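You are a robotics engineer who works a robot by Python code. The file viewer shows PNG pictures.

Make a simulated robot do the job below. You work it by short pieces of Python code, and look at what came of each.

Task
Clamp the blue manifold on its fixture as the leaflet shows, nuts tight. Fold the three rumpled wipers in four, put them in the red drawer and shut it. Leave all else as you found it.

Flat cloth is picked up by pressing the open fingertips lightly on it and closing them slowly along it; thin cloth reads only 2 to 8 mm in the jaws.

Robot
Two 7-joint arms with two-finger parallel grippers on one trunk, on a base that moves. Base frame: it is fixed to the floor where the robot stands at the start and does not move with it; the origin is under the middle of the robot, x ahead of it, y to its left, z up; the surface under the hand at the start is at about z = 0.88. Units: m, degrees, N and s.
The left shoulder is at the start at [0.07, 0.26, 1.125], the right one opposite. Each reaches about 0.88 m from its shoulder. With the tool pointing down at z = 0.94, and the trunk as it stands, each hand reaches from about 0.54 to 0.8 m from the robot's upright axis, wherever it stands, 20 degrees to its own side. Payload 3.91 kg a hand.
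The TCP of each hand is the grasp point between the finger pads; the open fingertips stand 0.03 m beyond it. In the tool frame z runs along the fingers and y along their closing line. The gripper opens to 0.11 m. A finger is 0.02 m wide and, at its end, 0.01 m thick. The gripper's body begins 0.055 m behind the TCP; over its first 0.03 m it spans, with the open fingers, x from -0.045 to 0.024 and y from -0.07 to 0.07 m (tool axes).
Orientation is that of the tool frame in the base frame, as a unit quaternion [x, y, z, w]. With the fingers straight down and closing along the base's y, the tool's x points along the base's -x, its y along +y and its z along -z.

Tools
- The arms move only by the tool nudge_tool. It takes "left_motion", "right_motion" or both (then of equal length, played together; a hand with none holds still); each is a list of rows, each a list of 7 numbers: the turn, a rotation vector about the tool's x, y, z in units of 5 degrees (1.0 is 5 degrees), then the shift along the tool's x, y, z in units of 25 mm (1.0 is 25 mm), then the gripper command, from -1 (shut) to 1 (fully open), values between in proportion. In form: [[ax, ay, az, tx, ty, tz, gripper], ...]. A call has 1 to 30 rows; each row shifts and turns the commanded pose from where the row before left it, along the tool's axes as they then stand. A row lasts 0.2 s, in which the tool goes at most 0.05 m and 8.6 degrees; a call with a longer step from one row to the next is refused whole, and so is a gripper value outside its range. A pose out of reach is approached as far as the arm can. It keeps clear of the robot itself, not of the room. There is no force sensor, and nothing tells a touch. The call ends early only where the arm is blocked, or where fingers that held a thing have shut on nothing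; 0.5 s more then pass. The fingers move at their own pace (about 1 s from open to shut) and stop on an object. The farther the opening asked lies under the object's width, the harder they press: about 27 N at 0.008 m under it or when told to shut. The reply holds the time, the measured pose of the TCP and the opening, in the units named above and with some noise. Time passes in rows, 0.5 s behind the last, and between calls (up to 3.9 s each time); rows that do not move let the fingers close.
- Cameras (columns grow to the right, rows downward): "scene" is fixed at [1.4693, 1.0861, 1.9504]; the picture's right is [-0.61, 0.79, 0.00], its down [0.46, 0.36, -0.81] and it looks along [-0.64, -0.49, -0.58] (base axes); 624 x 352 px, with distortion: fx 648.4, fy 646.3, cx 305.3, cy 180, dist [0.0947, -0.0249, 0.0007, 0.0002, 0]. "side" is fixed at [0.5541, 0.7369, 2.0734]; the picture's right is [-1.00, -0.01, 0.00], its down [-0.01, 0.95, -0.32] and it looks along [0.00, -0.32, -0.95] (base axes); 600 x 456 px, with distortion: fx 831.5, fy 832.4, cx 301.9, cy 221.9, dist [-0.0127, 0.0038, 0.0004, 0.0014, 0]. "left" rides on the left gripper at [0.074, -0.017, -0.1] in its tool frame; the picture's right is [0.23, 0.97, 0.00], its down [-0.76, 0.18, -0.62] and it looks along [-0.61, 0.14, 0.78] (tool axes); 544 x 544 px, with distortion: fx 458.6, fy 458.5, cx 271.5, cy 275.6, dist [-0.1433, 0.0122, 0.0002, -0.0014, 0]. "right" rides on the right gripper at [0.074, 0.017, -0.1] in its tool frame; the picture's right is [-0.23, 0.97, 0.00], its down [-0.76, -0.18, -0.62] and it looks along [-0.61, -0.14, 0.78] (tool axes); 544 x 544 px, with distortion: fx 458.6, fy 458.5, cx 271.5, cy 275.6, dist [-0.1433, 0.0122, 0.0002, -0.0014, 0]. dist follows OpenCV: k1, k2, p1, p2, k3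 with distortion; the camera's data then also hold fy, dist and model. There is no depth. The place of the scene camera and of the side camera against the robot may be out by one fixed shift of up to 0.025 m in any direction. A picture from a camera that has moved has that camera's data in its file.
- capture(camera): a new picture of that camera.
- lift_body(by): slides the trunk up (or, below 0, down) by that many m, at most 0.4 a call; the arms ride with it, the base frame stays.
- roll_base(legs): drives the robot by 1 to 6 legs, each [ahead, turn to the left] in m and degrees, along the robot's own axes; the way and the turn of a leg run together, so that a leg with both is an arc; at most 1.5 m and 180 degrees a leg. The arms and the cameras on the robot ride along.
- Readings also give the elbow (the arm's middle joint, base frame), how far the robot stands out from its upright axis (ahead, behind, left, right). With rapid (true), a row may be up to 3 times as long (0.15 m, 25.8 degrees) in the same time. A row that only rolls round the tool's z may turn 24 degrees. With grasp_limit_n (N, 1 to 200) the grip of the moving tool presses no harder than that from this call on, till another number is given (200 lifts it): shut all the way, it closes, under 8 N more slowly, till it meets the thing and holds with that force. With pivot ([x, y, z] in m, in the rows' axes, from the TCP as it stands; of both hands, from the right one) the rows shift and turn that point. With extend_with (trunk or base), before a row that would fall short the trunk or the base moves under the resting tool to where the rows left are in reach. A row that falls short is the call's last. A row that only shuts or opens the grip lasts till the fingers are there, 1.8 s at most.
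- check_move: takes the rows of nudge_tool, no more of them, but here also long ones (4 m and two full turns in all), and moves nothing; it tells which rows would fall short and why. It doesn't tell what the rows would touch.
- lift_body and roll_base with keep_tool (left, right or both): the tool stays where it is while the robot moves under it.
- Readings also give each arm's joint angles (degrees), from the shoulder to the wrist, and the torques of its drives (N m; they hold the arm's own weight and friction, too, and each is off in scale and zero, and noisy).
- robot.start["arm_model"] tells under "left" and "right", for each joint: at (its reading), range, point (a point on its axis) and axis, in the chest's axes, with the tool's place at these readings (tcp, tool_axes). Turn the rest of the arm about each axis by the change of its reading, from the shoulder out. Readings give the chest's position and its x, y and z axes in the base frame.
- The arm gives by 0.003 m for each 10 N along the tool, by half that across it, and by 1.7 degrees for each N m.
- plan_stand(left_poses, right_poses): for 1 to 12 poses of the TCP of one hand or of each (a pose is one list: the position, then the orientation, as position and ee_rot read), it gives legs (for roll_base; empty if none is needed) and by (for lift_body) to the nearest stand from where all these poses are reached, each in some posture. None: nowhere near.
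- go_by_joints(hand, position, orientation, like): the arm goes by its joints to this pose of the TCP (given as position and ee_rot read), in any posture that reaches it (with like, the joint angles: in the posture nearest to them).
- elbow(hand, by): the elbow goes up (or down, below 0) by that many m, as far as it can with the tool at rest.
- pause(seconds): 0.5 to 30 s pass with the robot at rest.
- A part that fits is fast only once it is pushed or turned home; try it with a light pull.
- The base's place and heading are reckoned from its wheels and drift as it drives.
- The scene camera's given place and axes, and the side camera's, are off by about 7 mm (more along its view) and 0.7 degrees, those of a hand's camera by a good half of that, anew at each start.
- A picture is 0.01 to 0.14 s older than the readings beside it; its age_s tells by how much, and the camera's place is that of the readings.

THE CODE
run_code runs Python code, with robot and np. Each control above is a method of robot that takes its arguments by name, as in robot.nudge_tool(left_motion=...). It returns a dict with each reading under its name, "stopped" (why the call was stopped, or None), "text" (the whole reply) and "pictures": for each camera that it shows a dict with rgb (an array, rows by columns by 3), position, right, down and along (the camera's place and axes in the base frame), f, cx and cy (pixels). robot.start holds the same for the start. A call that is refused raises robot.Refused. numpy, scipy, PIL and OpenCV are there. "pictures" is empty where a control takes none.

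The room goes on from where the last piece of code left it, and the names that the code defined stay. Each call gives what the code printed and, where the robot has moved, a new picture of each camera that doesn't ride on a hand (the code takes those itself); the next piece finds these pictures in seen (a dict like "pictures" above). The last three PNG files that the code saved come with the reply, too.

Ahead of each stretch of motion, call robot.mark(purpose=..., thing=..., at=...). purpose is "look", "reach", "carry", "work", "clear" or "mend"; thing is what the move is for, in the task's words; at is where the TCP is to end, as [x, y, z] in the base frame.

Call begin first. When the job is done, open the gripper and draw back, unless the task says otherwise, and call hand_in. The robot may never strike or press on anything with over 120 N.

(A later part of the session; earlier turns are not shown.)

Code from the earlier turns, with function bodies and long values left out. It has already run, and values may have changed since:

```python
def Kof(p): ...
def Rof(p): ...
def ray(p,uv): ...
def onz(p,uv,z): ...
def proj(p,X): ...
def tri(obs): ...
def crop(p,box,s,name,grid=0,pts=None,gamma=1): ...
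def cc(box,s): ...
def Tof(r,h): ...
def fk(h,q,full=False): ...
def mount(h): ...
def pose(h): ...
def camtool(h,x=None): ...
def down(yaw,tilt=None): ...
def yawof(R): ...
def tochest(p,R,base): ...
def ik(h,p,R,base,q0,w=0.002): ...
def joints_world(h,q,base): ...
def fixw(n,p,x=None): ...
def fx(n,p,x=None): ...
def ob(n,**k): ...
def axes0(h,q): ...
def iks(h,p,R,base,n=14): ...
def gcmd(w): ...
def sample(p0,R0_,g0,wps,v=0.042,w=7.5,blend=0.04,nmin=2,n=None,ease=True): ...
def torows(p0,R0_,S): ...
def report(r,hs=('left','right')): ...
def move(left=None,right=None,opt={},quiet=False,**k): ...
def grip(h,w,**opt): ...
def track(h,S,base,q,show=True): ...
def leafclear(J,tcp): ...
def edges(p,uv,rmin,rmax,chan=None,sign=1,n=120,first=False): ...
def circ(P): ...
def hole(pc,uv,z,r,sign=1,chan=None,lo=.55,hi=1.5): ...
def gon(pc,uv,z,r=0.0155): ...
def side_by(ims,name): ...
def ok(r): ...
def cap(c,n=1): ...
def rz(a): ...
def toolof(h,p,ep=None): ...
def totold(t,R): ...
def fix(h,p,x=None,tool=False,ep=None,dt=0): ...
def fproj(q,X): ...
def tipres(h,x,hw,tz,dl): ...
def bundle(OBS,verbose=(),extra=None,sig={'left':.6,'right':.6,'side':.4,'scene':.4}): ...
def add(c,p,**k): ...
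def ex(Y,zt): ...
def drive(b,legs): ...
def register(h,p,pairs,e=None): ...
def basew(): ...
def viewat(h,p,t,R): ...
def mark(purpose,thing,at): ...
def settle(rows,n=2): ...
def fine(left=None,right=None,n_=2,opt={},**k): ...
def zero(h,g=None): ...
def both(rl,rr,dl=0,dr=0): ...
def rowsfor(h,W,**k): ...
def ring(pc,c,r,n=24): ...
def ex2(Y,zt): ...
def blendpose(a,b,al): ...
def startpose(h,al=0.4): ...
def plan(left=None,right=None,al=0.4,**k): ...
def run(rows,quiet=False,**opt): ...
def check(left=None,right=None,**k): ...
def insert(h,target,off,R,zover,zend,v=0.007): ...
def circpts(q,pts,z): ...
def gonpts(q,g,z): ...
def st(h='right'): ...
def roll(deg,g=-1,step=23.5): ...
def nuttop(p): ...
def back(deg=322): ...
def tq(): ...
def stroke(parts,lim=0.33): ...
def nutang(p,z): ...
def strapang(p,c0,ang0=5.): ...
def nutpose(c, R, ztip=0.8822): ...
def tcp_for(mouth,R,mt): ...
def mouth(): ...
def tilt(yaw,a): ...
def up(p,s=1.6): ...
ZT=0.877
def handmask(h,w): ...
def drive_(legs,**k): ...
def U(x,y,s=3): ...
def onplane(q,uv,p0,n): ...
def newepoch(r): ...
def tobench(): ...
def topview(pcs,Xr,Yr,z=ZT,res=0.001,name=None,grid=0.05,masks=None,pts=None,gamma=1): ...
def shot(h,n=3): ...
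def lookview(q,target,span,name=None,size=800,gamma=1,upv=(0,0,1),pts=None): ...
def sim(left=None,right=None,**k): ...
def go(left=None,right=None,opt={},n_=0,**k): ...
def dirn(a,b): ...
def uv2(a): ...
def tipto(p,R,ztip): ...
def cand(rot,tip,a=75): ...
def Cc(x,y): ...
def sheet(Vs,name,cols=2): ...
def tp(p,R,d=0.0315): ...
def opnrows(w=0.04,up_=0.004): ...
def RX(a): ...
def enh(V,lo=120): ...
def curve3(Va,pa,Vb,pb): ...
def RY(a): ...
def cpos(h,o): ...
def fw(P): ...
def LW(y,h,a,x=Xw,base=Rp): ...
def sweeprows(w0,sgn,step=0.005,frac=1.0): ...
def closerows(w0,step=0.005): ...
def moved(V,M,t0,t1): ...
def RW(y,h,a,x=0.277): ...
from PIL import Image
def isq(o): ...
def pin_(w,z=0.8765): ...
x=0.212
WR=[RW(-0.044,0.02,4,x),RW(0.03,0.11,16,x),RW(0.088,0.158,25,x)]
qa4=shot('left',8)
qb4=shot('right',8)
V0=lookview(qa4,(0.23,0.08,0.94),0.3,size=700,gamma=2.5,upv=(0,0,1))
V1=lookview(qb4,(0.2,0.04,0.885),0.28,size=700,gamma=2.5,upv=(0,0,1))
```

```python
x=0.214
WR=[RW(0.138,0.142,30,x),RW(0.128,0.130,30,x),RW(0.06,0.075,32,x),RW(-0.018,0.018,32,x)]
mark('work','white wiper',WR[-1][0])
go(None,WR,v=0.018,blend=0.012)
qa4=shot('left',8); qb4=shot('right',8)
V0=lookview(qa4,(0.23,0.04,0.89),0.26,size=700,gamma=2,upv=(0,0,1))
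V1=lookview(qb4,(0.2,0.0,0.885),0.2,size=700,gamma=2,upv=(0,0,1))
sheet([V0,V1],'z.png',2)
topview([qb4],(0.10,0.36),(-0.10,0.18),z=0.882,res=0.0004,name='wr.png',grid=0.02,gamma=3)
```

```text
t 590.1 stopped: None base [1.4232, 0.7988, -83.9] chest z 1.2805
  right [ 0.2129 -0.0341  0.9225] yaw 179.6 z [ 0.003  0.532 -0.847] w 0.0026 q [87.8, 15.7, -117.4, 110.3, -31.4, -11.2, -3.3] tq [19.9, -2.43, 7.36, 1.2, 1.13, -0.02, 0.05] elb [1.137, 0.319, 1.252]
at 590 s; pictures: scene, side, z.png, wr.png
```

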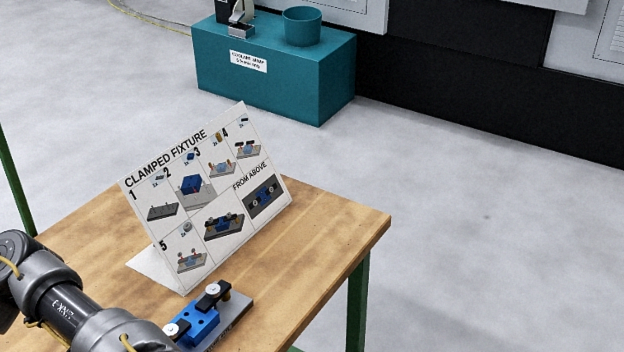

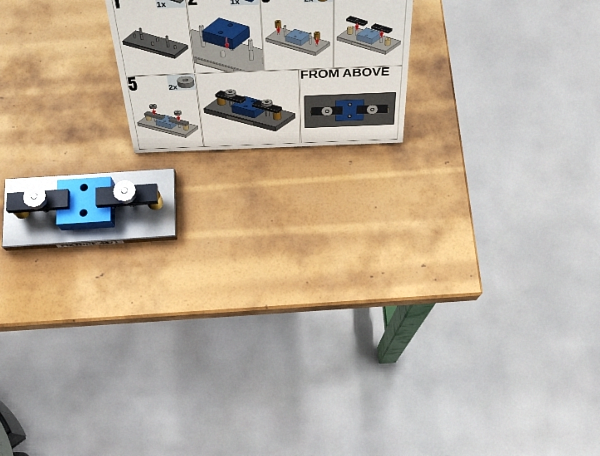

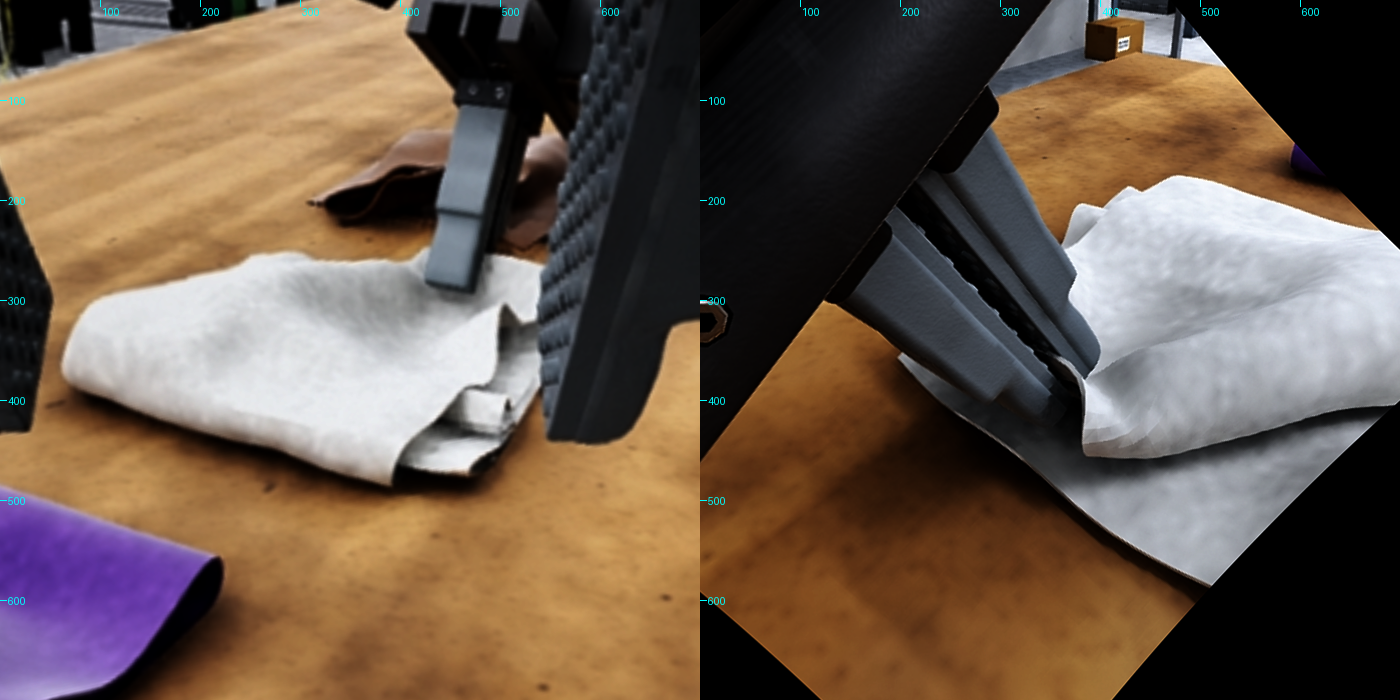

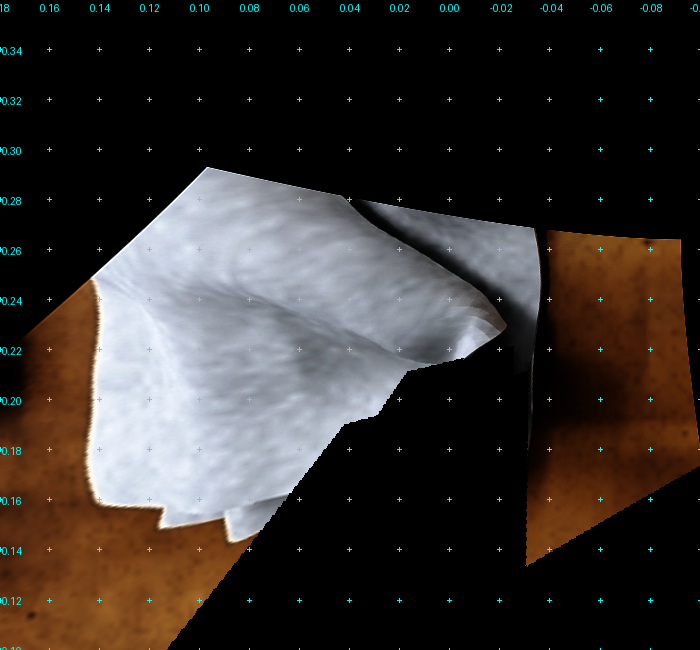

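```python
def RW2(x,y,h,a,psi,b=0):
    R=RY(b)@RX(a)@down(179.5+psi); return (tp(np.array([x,y,ZT+h]),R),R,0.0)
print([ (j['range']) for j in robot.start['arm_model']['right']['joints']] if 'joints' in robot.start['arm_model']['right'] else robot.start['arm_model']['right'].keys())
WR=[RW2(0.214,0.04,0.085,28,10),RW2(0.214,0.10,0.155,24,35),RW2(0.214,0.135,0.145,24,70)]
sim(None,WR)
```

```text
dict_keys(['at', 'range', 'point', 'axis', 'slides', 'tcp', 'tool_axes'])
right 12 rows; end q [ 111.  -13. -116.   93.  -35.   10.  -46.] max err 0.00 elbow [ 0.19 -0.2   1.4 ]
at 590 s; pictures: none, as the robot has not moved
```

```python
print(robot.start['arm_model']['right']['range'])
mark('mend','white wiper',WR[-1][0])
go(None,WR,v=0.022,blend=0.02)
qa4=shot('left',8); qb4=shot('right',8)
V0=lookview(qa4,(0.23,0.08,0.94),0.3,size=700,gamma=2,upv=(0,0,1),name='z.png')
Image.fromarray(np.hstack([np.array(qa4['rgb']).astype(np.uint8),np.array(qb4['rgb']).astype(np.uint8)])).save('hands.png')
topview([qb4],(0.06,0.40),(-0.10,0.28),z=0.882,res=0.0005,name='wr.png',grid=0.02,gamma=3)
```

```text
[[-66.0, 170.0], [-23.0, 147.0], [-147.0, 147.0], [2.0, 144.0], [-84.0, 84.0], [-115.0, 115.0], [-172.0, 172.0]]
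t 593.6 stopped: None base [1.4232, 0.7988, -83.9] chest z 1.2798
  right [0.2135 0.1225 1.0514] yaw -112.2 z [ 0.002  0.405 -0.914] w 0.0023 q [111.0, -12.7, -115.1, 94.4, -35.8, 9.6, -45.9] tq [18.73, 2.92, 6.43, -2.33, 0.97, -0.37, 0.03] elb [1.32, 0.367, 1.398]
at 594 s; pictures: scene, side, z.png, hands.png, wr.png
```

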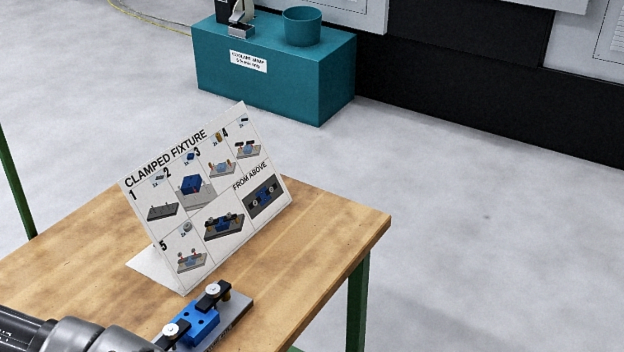

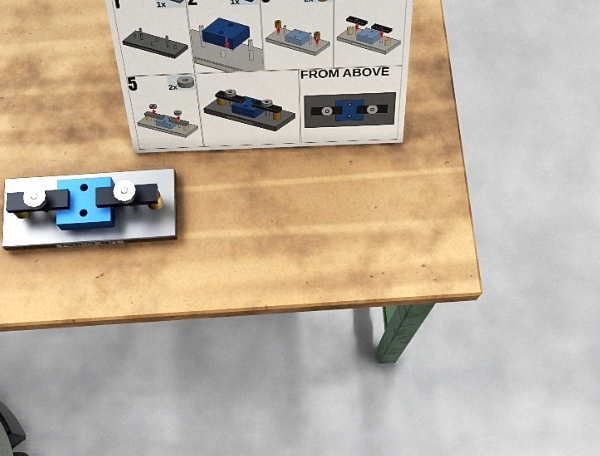

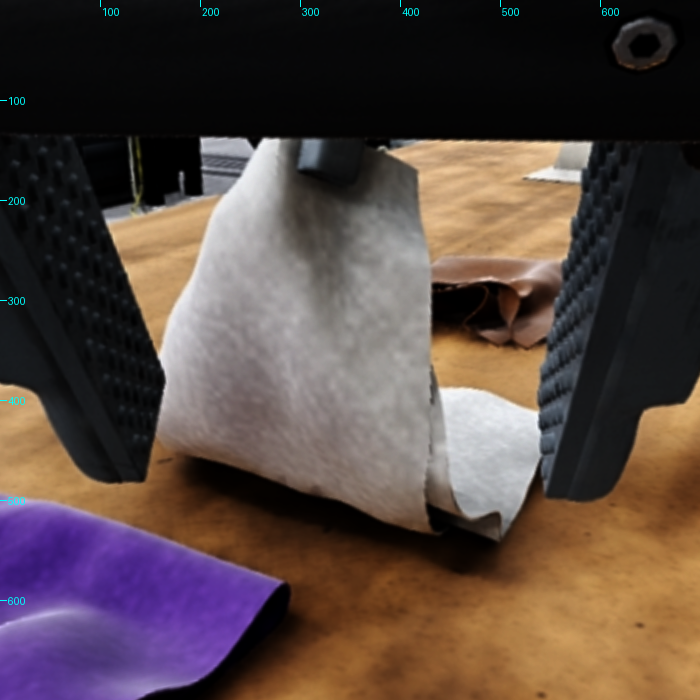

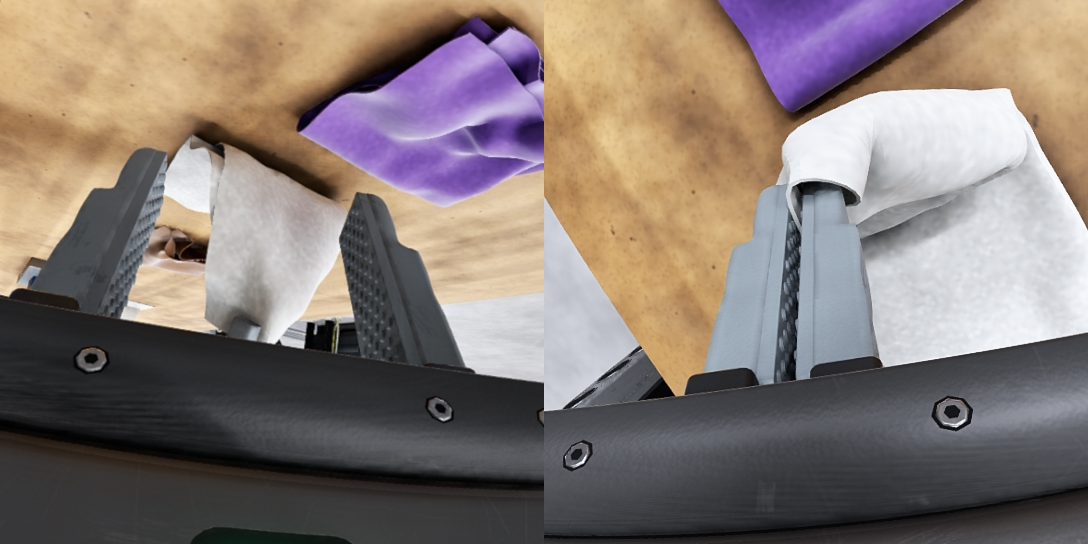

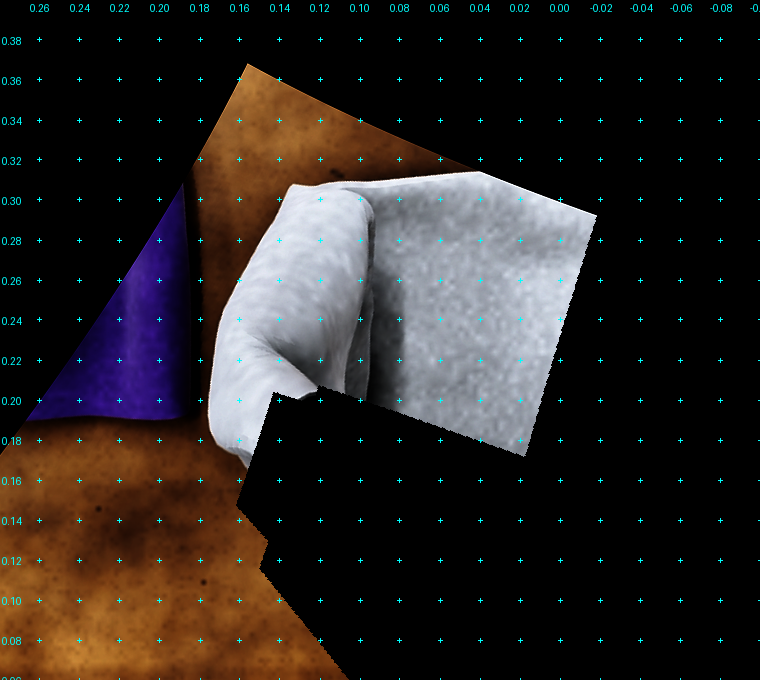

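```python
WR=[RW2(0.245,0.095,0.138,24,45,-10),RW2(0.278,0.035,0.102,22,20,-22)]
sim(None,WR)
mark('mend','white wiper',WR[-1][0])
go(None,WR,v=0.02,blend=0.02)
qa4=shot('left',8); qb4=shot('right',8)
V0=lookview(qa4,(0.25,0.04,0.92),0.3,size=700,gamma=2,upv=(0,0,1),name='z.png')
Image.fromarray(np.hstack([np.array(qa4['rgb']).astype(np.uint8),np.array(qb4['rgb']).astype(np.uint8)])).save('hands.png')
topview([qb4],(0.06,0.40),(-0.12,0.24),z=0.882,res=0.0005,name='wr.png',grid=0.02,gamma=3)
```

```text
right 8 rows; end q [ 105.   -2. -119.  108.  -42.  -21.   -8.] max err 0.00 elbow [ 0.22 -0.27  1.36]
t 596.1 stopped: None base [1.4232, 0.7988, -83.9] chest z 1.2787
  right [0.2665 0.0232 1.0063] yaw -159.3 z [ 0.348  0.374 -0.86 ] w 0.0023 q [105.3, -2.1, -118.6, 108.8, -42.9, -21.3, -7.1] tq [19.95, 0.38, 6.9, -1.12, 0.65, -0.5, 0.07] elb [1.253, 0.335, 1.364]
at 596 s; pictures: scene, side, z.png, hands.png, wr.png
```

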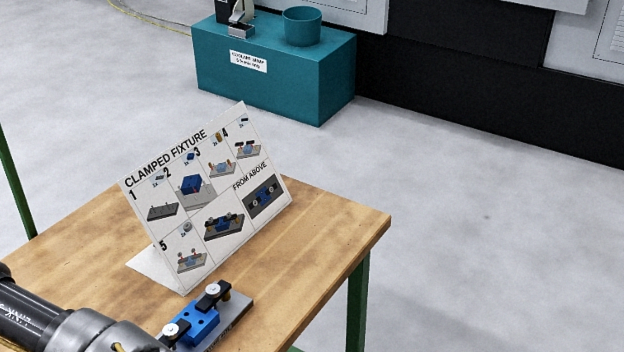

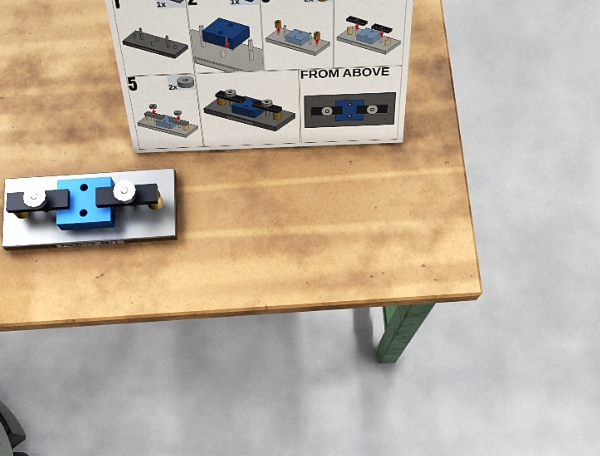

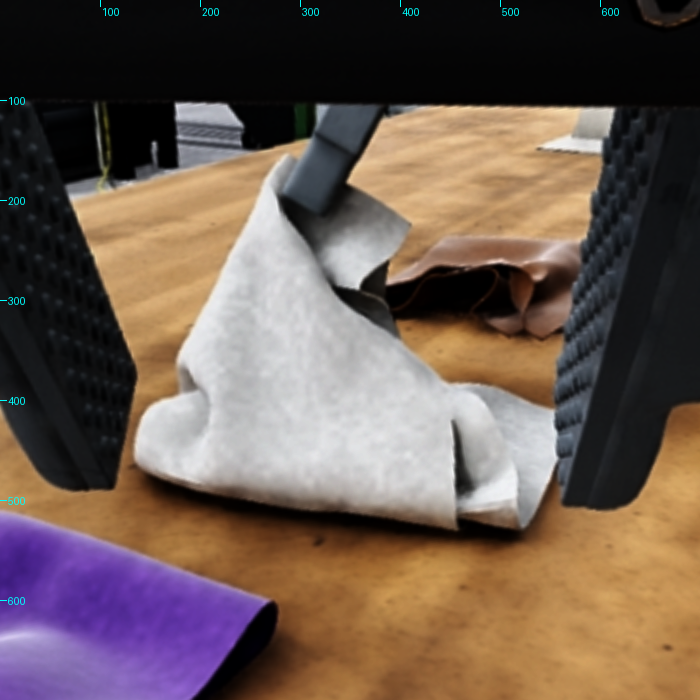

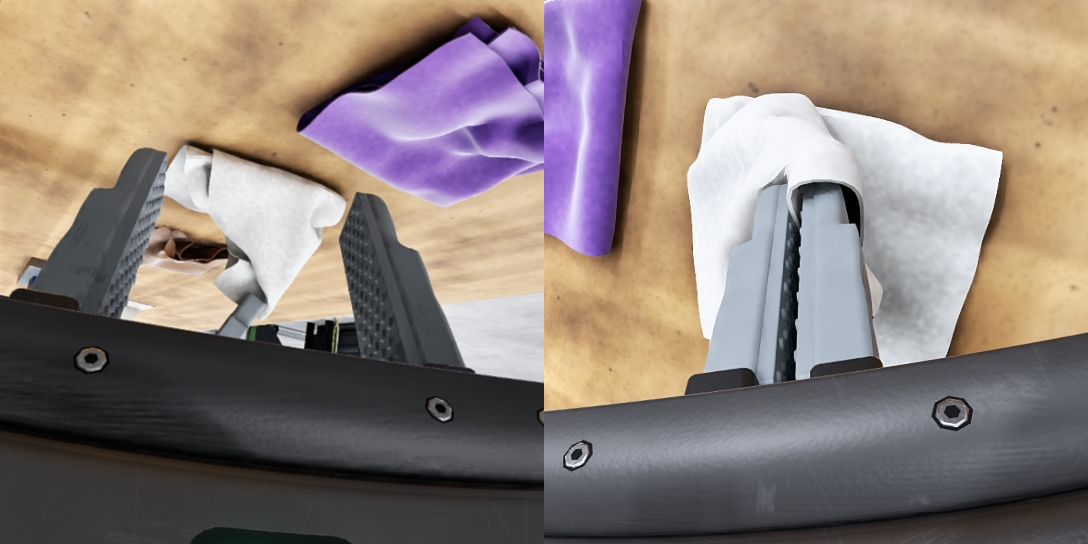

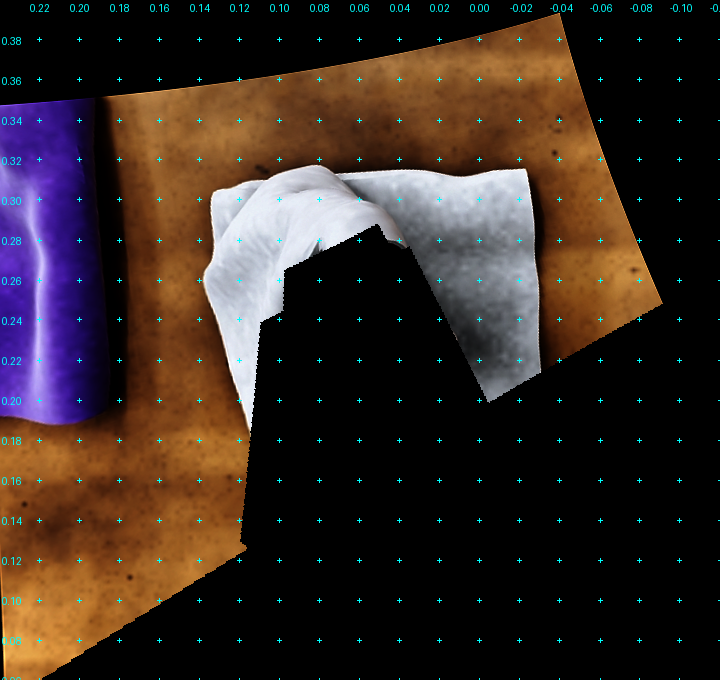

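```python
W1=RW2(0.24,0.095,0.075,24,5,-8)
W2=RW2(0.235,0.10,0.058,24,0,-5)
Rr=W2[1]
RRv=tilt(60,48)
WR=[W1,W2]
mark('mend','white wiper',W2[0])
go(None,WR,v=0.025,blend=0.015)
pw=W2[0]-Rr[:,2]*0.07
WR=[(W2[0]-Rr[:,2]*0.004,Rr,0.02),(pw,Rr,0.03),(np.array([0.16,-0.12,1.08]),tilt(115,25),0.06),(np.array([0.11,-0.31,1.07]),RRv,0.08)]
sim(None,WR)
mark('clear','white wiper',WR[-1][0])
run({'right':[[0,0,0,0,0,0,gcmd(0.022)]]})
go(None,WR[1:])
qa4=shot('left',8); qb4=shot('right',8)
V0=lookview(qa4,(0.24,0.04,0.89),0.3,size=700,gamma=2,upv=(0,0,1))
V1=lookview(qb4,(0.24,0.04,0.89),0.3,size=700,gamma=2,upv=(0,0,1))
sheet([V0,V1],'z.png',2)
Image.fromarray(np.hstack([np.array(qa4['rgb']).astype(np.uint8),np.array(qb4['rgb']).astype(np.uint8)])).save('hands.png')
```

```text
t 597.8 stopped: None base [1.4232, 0.7988, -83.9] chest z 1.2788
  right [0.232  0.0873 0.9638] yaw 179.7 z [ 0.08   0.406 -0.91 ] w 0.0023 q [95.4, -7.2, -113.3, 94.7, -43.2, -6.0, 10.6] tq [19.64, -0.86, 7.35, -0.27, 0.99, -0.32, 0.15] elb [1.288, 0.335, 1.301]
right 21 rows; end q [ 129.   84. -147.  144.  -27.   -2.   79.] max err 3.69 elbow [-0.09 -0.69  1.29]
t 598.6 stopped: None base [1.4232, 0.7988, -83.9] chest z 1.2787
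  right [0.2322 0.0874 0.9636] yaw 179.7 z [ 0.079  0.406 -0.911] w 0.0223 q [95.4, -7.2, -113.3, 94.6, -43.2, -6.0, 10.6] tq [19.93, -1.68, 7.63, -0.59, 0.85, -0.27, 0.14] elb [1.288, 0.335, 1.301]
NOT MOVED: right hand would fall short: row 16, 17, 18, 19, 20 (row 16: joint 4 at its end (1 is at the shoulder); short by 0.015 m and 5.0 degrees; the last pose is in reach with the trunk moved by 0.1 m; with extend_with the robot looks for a place from which the rows are in reach)
at 599 s; pictures: scene, side, z.png, hands.png
```

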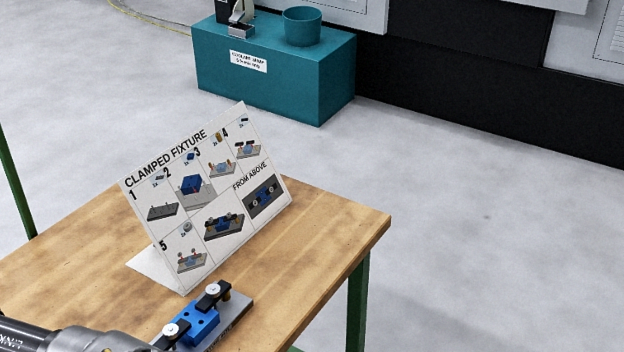

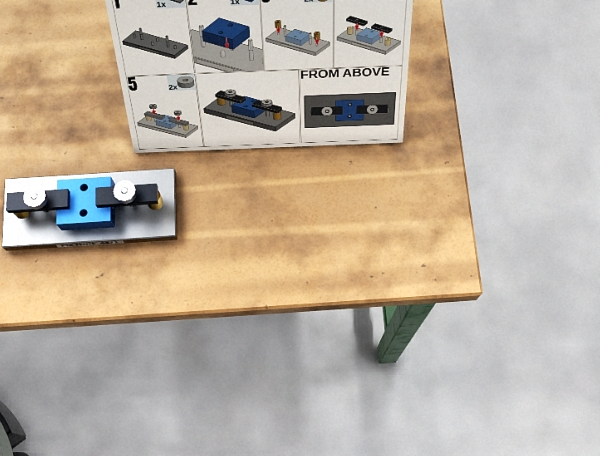

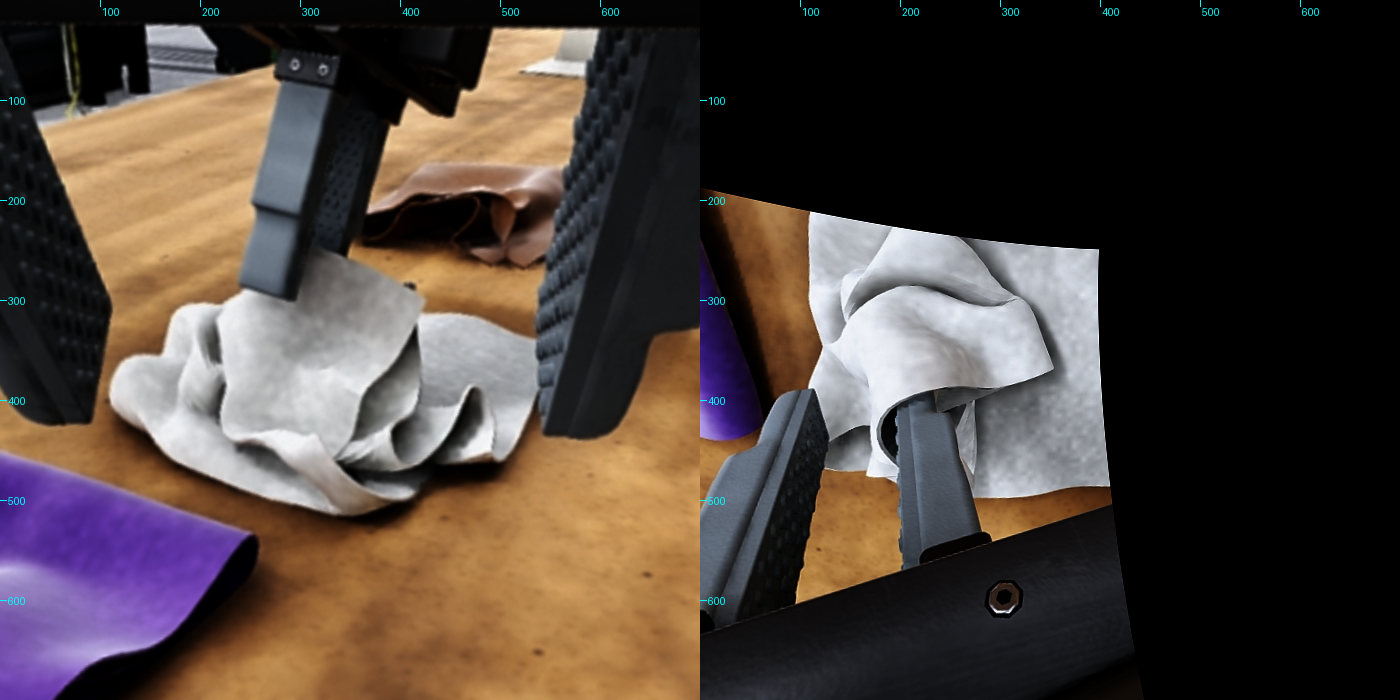

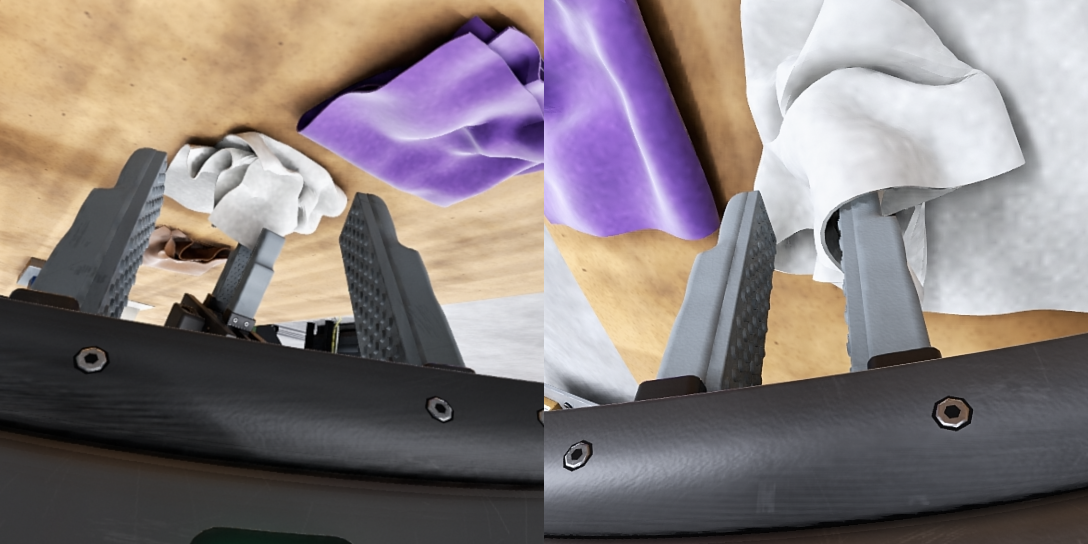

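```python
RRv=tilt(72,46)
WR=[(pw,Rr,0.03),(np.array([0.21,-0.12,1.08]),tilt(125,22),0.06),(np.array([0.20,-0.33,1.08]),RRv,0.08)]
Rq=RX(3)@down(179.5)
Rq0=down(-125)
WL=[(np.array([0.17,0.22,1.06]),tilt(-105,15),0.05),(tp(np.array([0.24,0.0,0.99]),Rq),Rq,0.042),(tp(np.array([0.24,-0.016,0.93]),Rq),Rq,0.042)]
sim(WL,WR)
mark('reach','white wiper',WL[-1][0])
go(WL,WR)
qa4=shot('left',8); qb4=shot('right',8)
V0=lookview(qa4,(0.22,-0.01,0.88),0.2,size=700,gamma=2.5,upv=(0,0,1))
V1=lookview(qb4,(0.24,0.04,0.89),0.3,size=700,gamma=2,upv=(0,0,1))
sheet([V0,V1],'z.png',2)
topview([qa4],(0.10,0.34),(-0.12,0.12),z=0.880,res=0.0004,name='wl.png',grid=0.02,gamma=3)
```

```text
left 20 rows; end q [ 101.   -1. -117.  100.  -65.    6.    8.] max err 0.00 elbow [0.22 0.18 1.33]
right 20 rows; end q [  98.   77. -103.  131.  -41.   11.   76.] max err 0.00 elbow [-0.03 -0.67  1.29]
t 604.1 stopped: None base [1.4232, 0.7989, -83.9] chest z 1.2784
  left [ 0.2378 -0.018   0.9618] yaw 179.6 z [ 0.004  0.05  -0.999] w 0.0412 q [100.5, -0.2, -116.4, 101.7, -64.9, 5.6, 9.5] tq [18.89, 0.69, 5.3, -1.69, -0.24, -0.12, -0.08] elb [1.701, 0.377, 1.334]
  right [ 0.1997 -0.3302  1.0799] yaw 71.6 z [ 0.219  0.684 -0.696] w 0.0792 q [97.0, 77.8, -101.4, 132.0, -41.4, 11.3, 76.5] tq [10.89, -4.53, 7.35, 0.71, 1.51, 0.08, 0.06] elb [0.823, 0.548, 1.286]
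at 604 s; pictures: scene, side, z.png, wl.png
```

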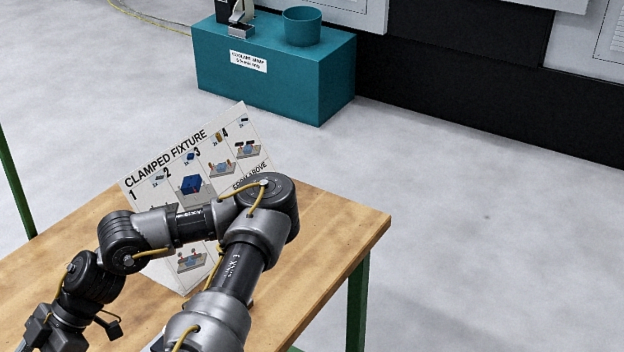

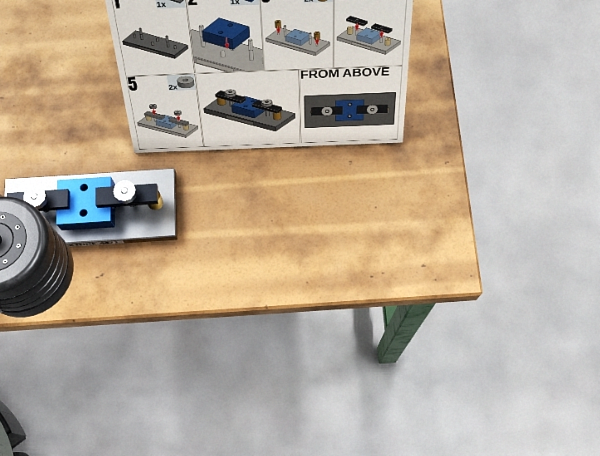

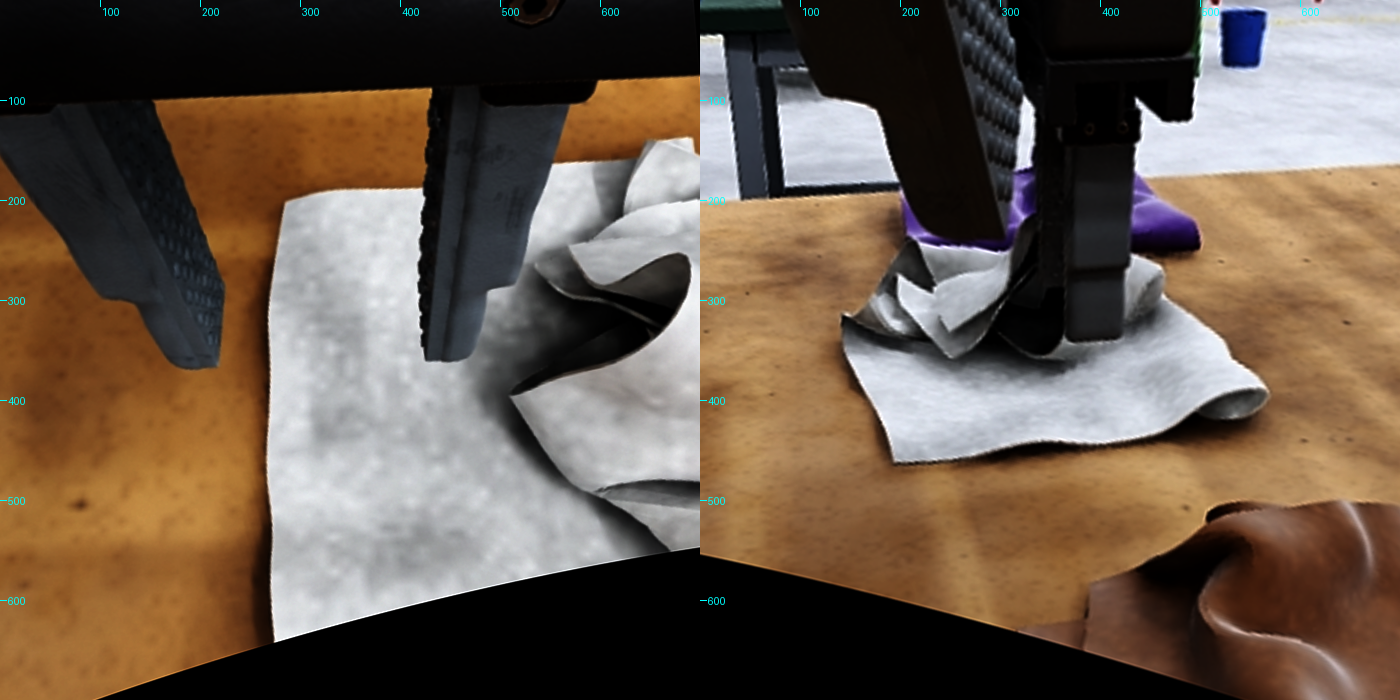

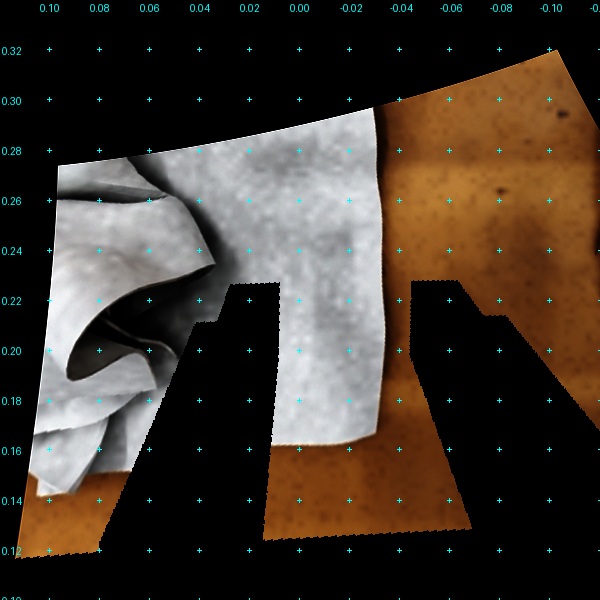

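```python
V1=lookview(qb4,(0.24,-0.03,0.88),0.18,size=900,gamma=1.5,upv=(0,0,1),name='c.png')
WL=[(tp(np.array([0.245,-0.0195,0.895]),Rq),Rq,0.042),(tp(np.array([0.245,-0.0195,0.8762]),Rq),Rq,0.042)]
mark('reach','white wiper',WL[-1][0])
go(WL,None,v=0.015,blend=0.005)
st('left')
run({'left':closerows(0.042,0.005)})
st('left')
qa4=shot('left',8); qb4=shot('right',8)
V0=lookview(qa4,(0.23,-0.02,0.88),0.14,size=700,gamma=2,upv=(0,0,1))
V1=lookview(qb4,(0.24,-0.02,0.89),0.2,size=700,gamma=2,upv=(0,0,1))
sheet([V0,V1],'z.png',2)
```

```text
t 605.7 stopped: None base [1.4232, 0.7989, -83.8] chest z 1.2777
  left [ 0.2437 -0.0213  0.911 ] yaw 179.2 z [ 0.005  0.047 -0.999] w 0.0409 q [95.5, -2.2, -120.8, 96.1, -61.3, 2.5, 5.9] tq [16.55, -0.67, 3.7, -1.39, 0.24, -0.25, -0.1] elb [1.69, 0.374, 1.298]
  meas z 0.9110 cmd z 0.9077  xy err [-0.0013 -0.0002]  yaw lag -0.3
t 614.3 stopped: None base [1.4232, 0.7988, -83.9] chest z 1.2775
  left [ 0.2435 -0.0233  0.9127] yaw 179.1 z [ 0.008  0.052 -0.999] w 0.0078 q [95.7, -2.5, -120.7, 96.1, -61.6, 2.6, 6.2] tq [14.6, 0.39, 1.57, -1.1, -0.74, 0.04, -0.12] elb [1.687, 0.374, 1.299]
  meas z 0.9127 cmd z 0.9074  xy err [-0.0015 -0.0022]  yaw lag -0.4
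at 614 s; pictures: scene, side, c.png, z.png
```

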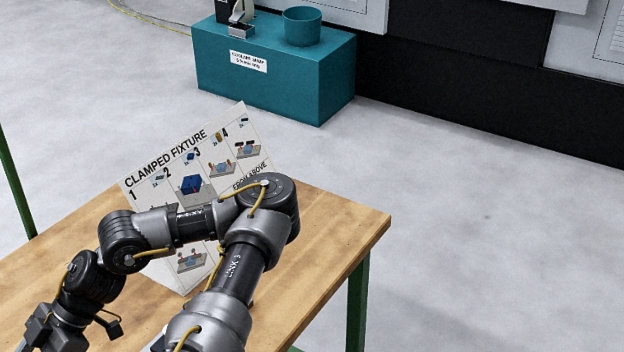

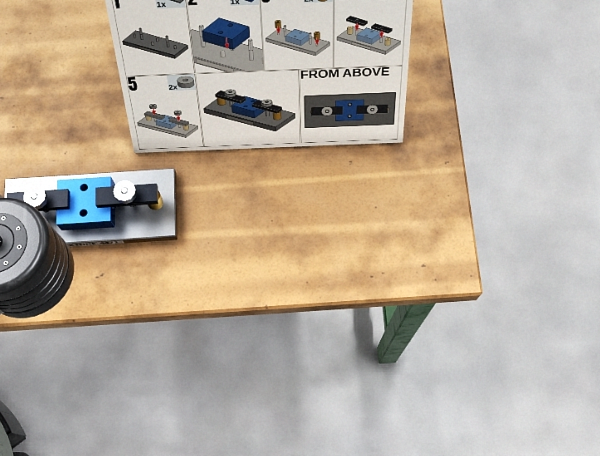

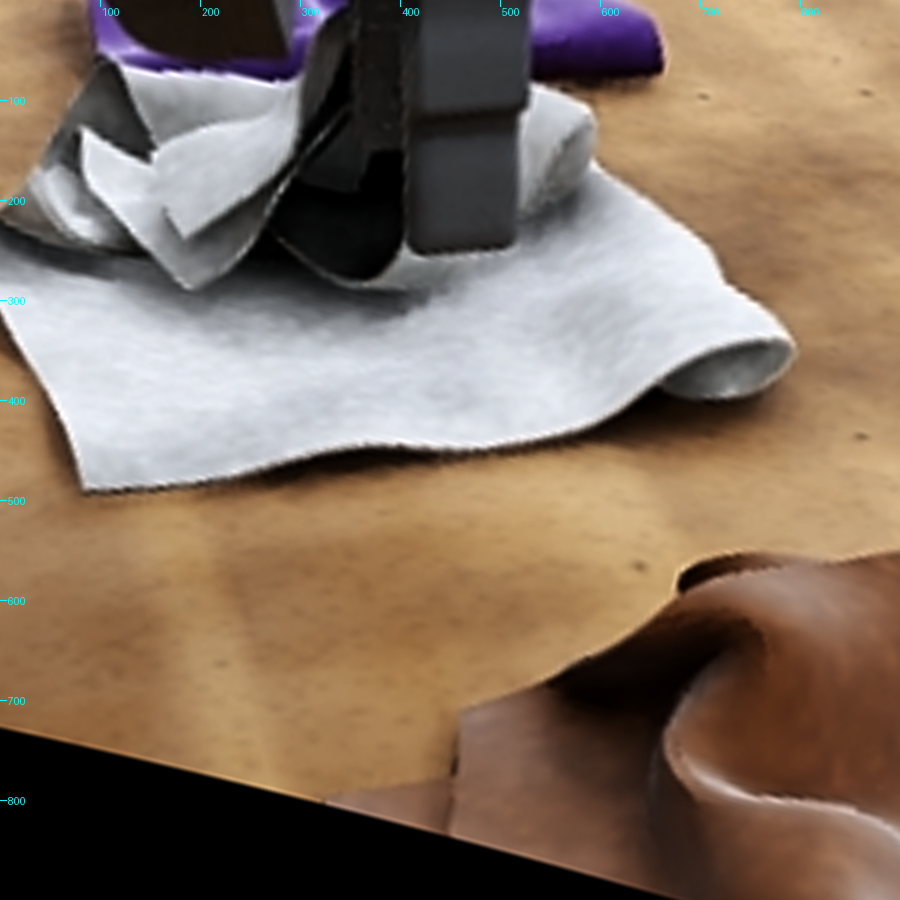

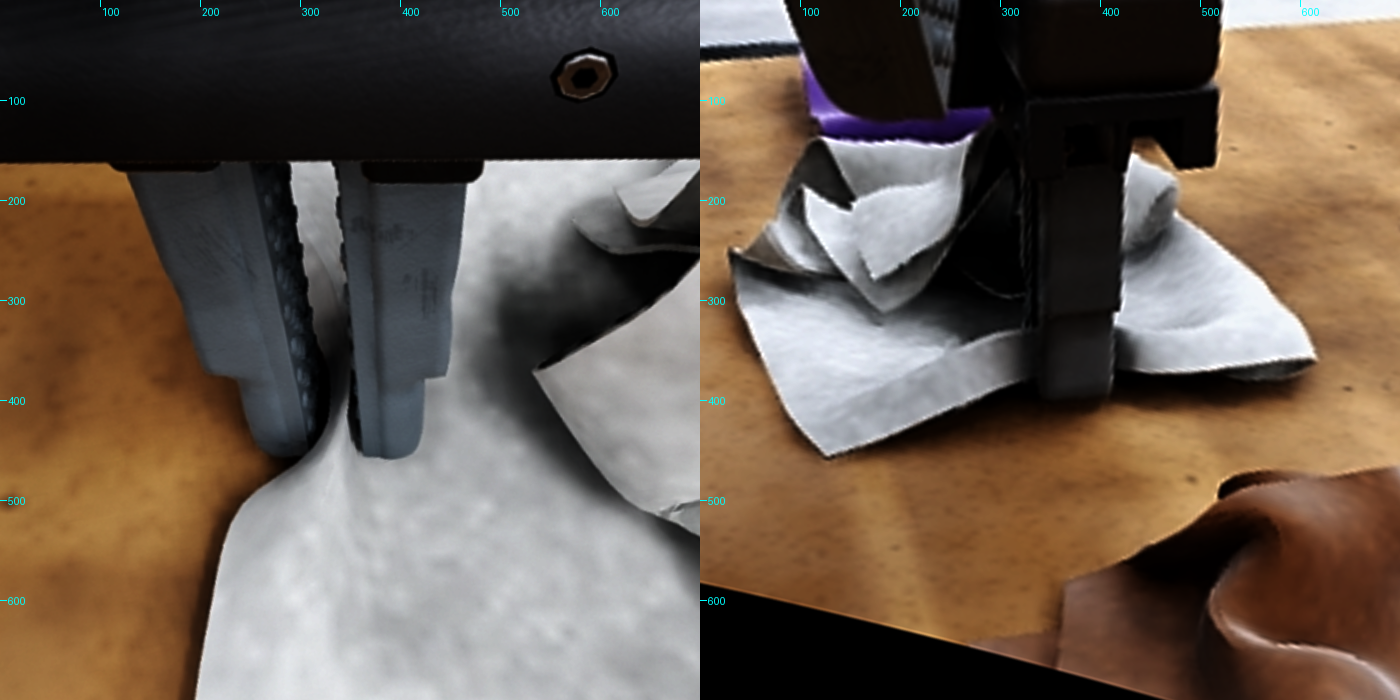

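```python
x=0.243
WL=[LW(-0.018,0.04,3,x),LW(0.05,0.18,0,x),LW(0.09,0.345,0,x)]
sim(WL,None)
mark('mend','white wiper',WL[-1][0])
go(WL,None,v=0.03,al=0)
qa4=shot('left',4); qb4=shot('right',4)
V1=lookview(qb4,(0.24,0.08,1.0),0.4,size=800,gamma=2,upv=(0,0,1),name='z.png')
Image.fromarray(np.hstack([np.array(qa4['rgb']).astype(np.uint8),np.array(qb4['rgb']).astype(np.uint8)])).save('hands.png')
```

```text
left 11 rows; end q [ 134.   19. -107.  107.  -76.   39.   -5.] max err 0.00 elbow [0.12 0.31 1.53]
t 617.7 stopped: None base [1.4232, 0.7989, -83.9] chest z 1.2793
  left [0.2418 0.0897 1.2543] yaw 179.2 z [-0.     0.001 -1.   ] w 0.0026 q [138.6, 18.4, -114.0, 108.6, -68.5, 41.3, -3.2] tq [15.06, -0.95, 4.42, -5.29, -0.09, -0.18, -0.13] elb [1.809, 0.511, 1.547]
at 622 s; pictures: scene, side, z.png, hands.png
```

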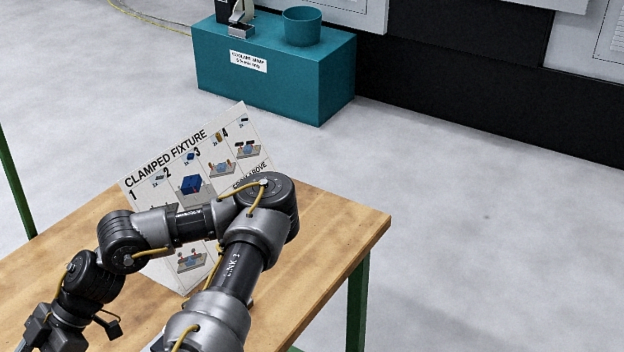

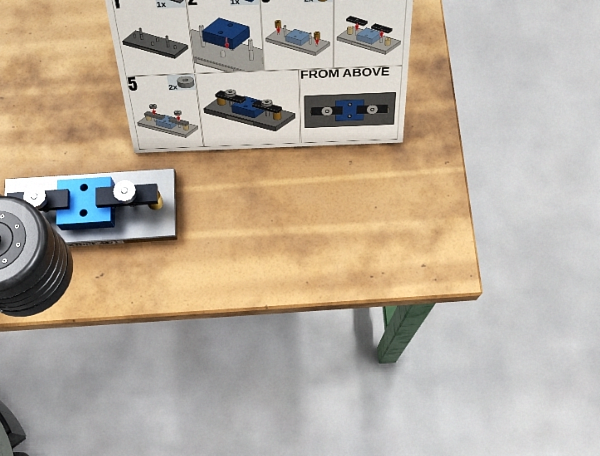

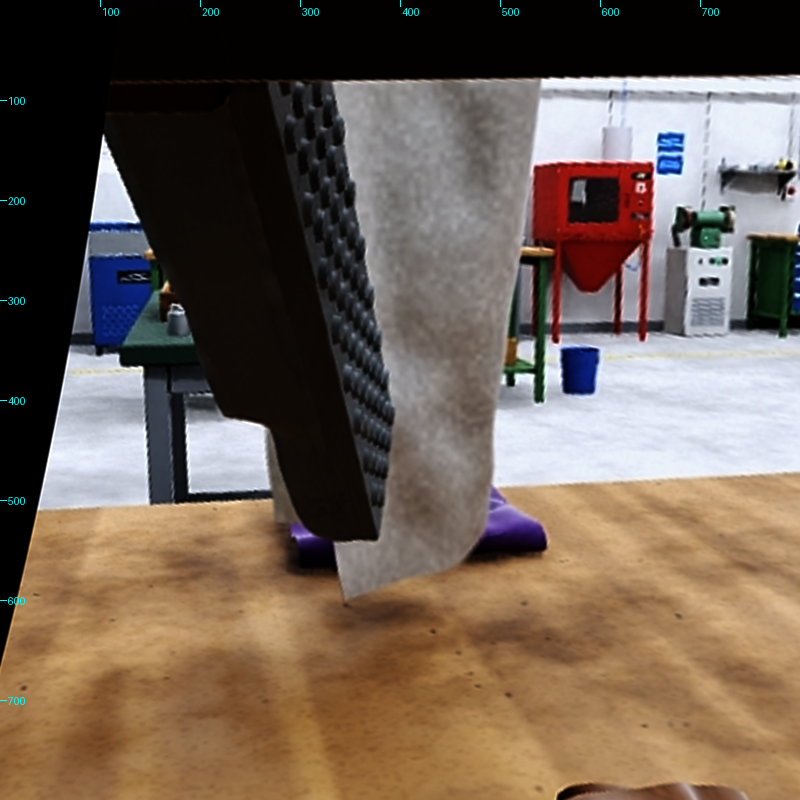

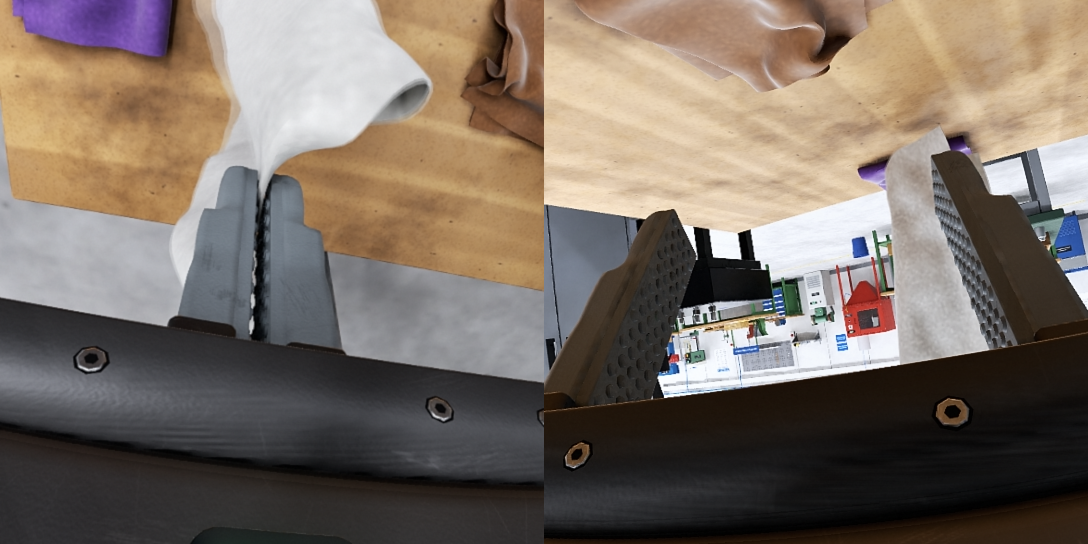

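```python
RRv=tilt(88,63)
WR=[(np.array([0.22,-0.31,1.08]),RRv,0.105)]
sim(None,WR)
mark('look','white wiper',WR[-1][0])
go(None,WR)
qa4=shot('left',3); qb4=shot('right',3)
V1=lookview(qb4,(0.24,0.08,1.05),0.42,size=900,gamma=1.5,upv=(0,0,1),name='z.png')
Image.fromarray(np.hstack([np.array(qa4['rgb']).astype(np.uint8),np.array(qb4['rgb']).astype(np.uint8)])).save('hands.png')
```

```text
right 5 rows; end q [  89.   73. -103.  117.  -27.   34.   60.] max err 0.00 elbow [-0.01 -0.66  1.27]
t 623.3 stopped: None base [1.4232, 0.7989, -83.9] chest z 1.2793
  right [ 0.2203 -0.3099  1.0802] yaw 88.0 z [ 0.03   0.89  -0.456] w 0.105 q [88.1, 73.4, -102.4, 117.9, -26.9, 33.7, 59.6] tq [11.89, -1.9, 7.71, 0.99, 1.64, 0.38, 0.08] elb [0.836, 0.521, 1.268]
at 623 s; pictures: scene, side, z.png, hands.png
```

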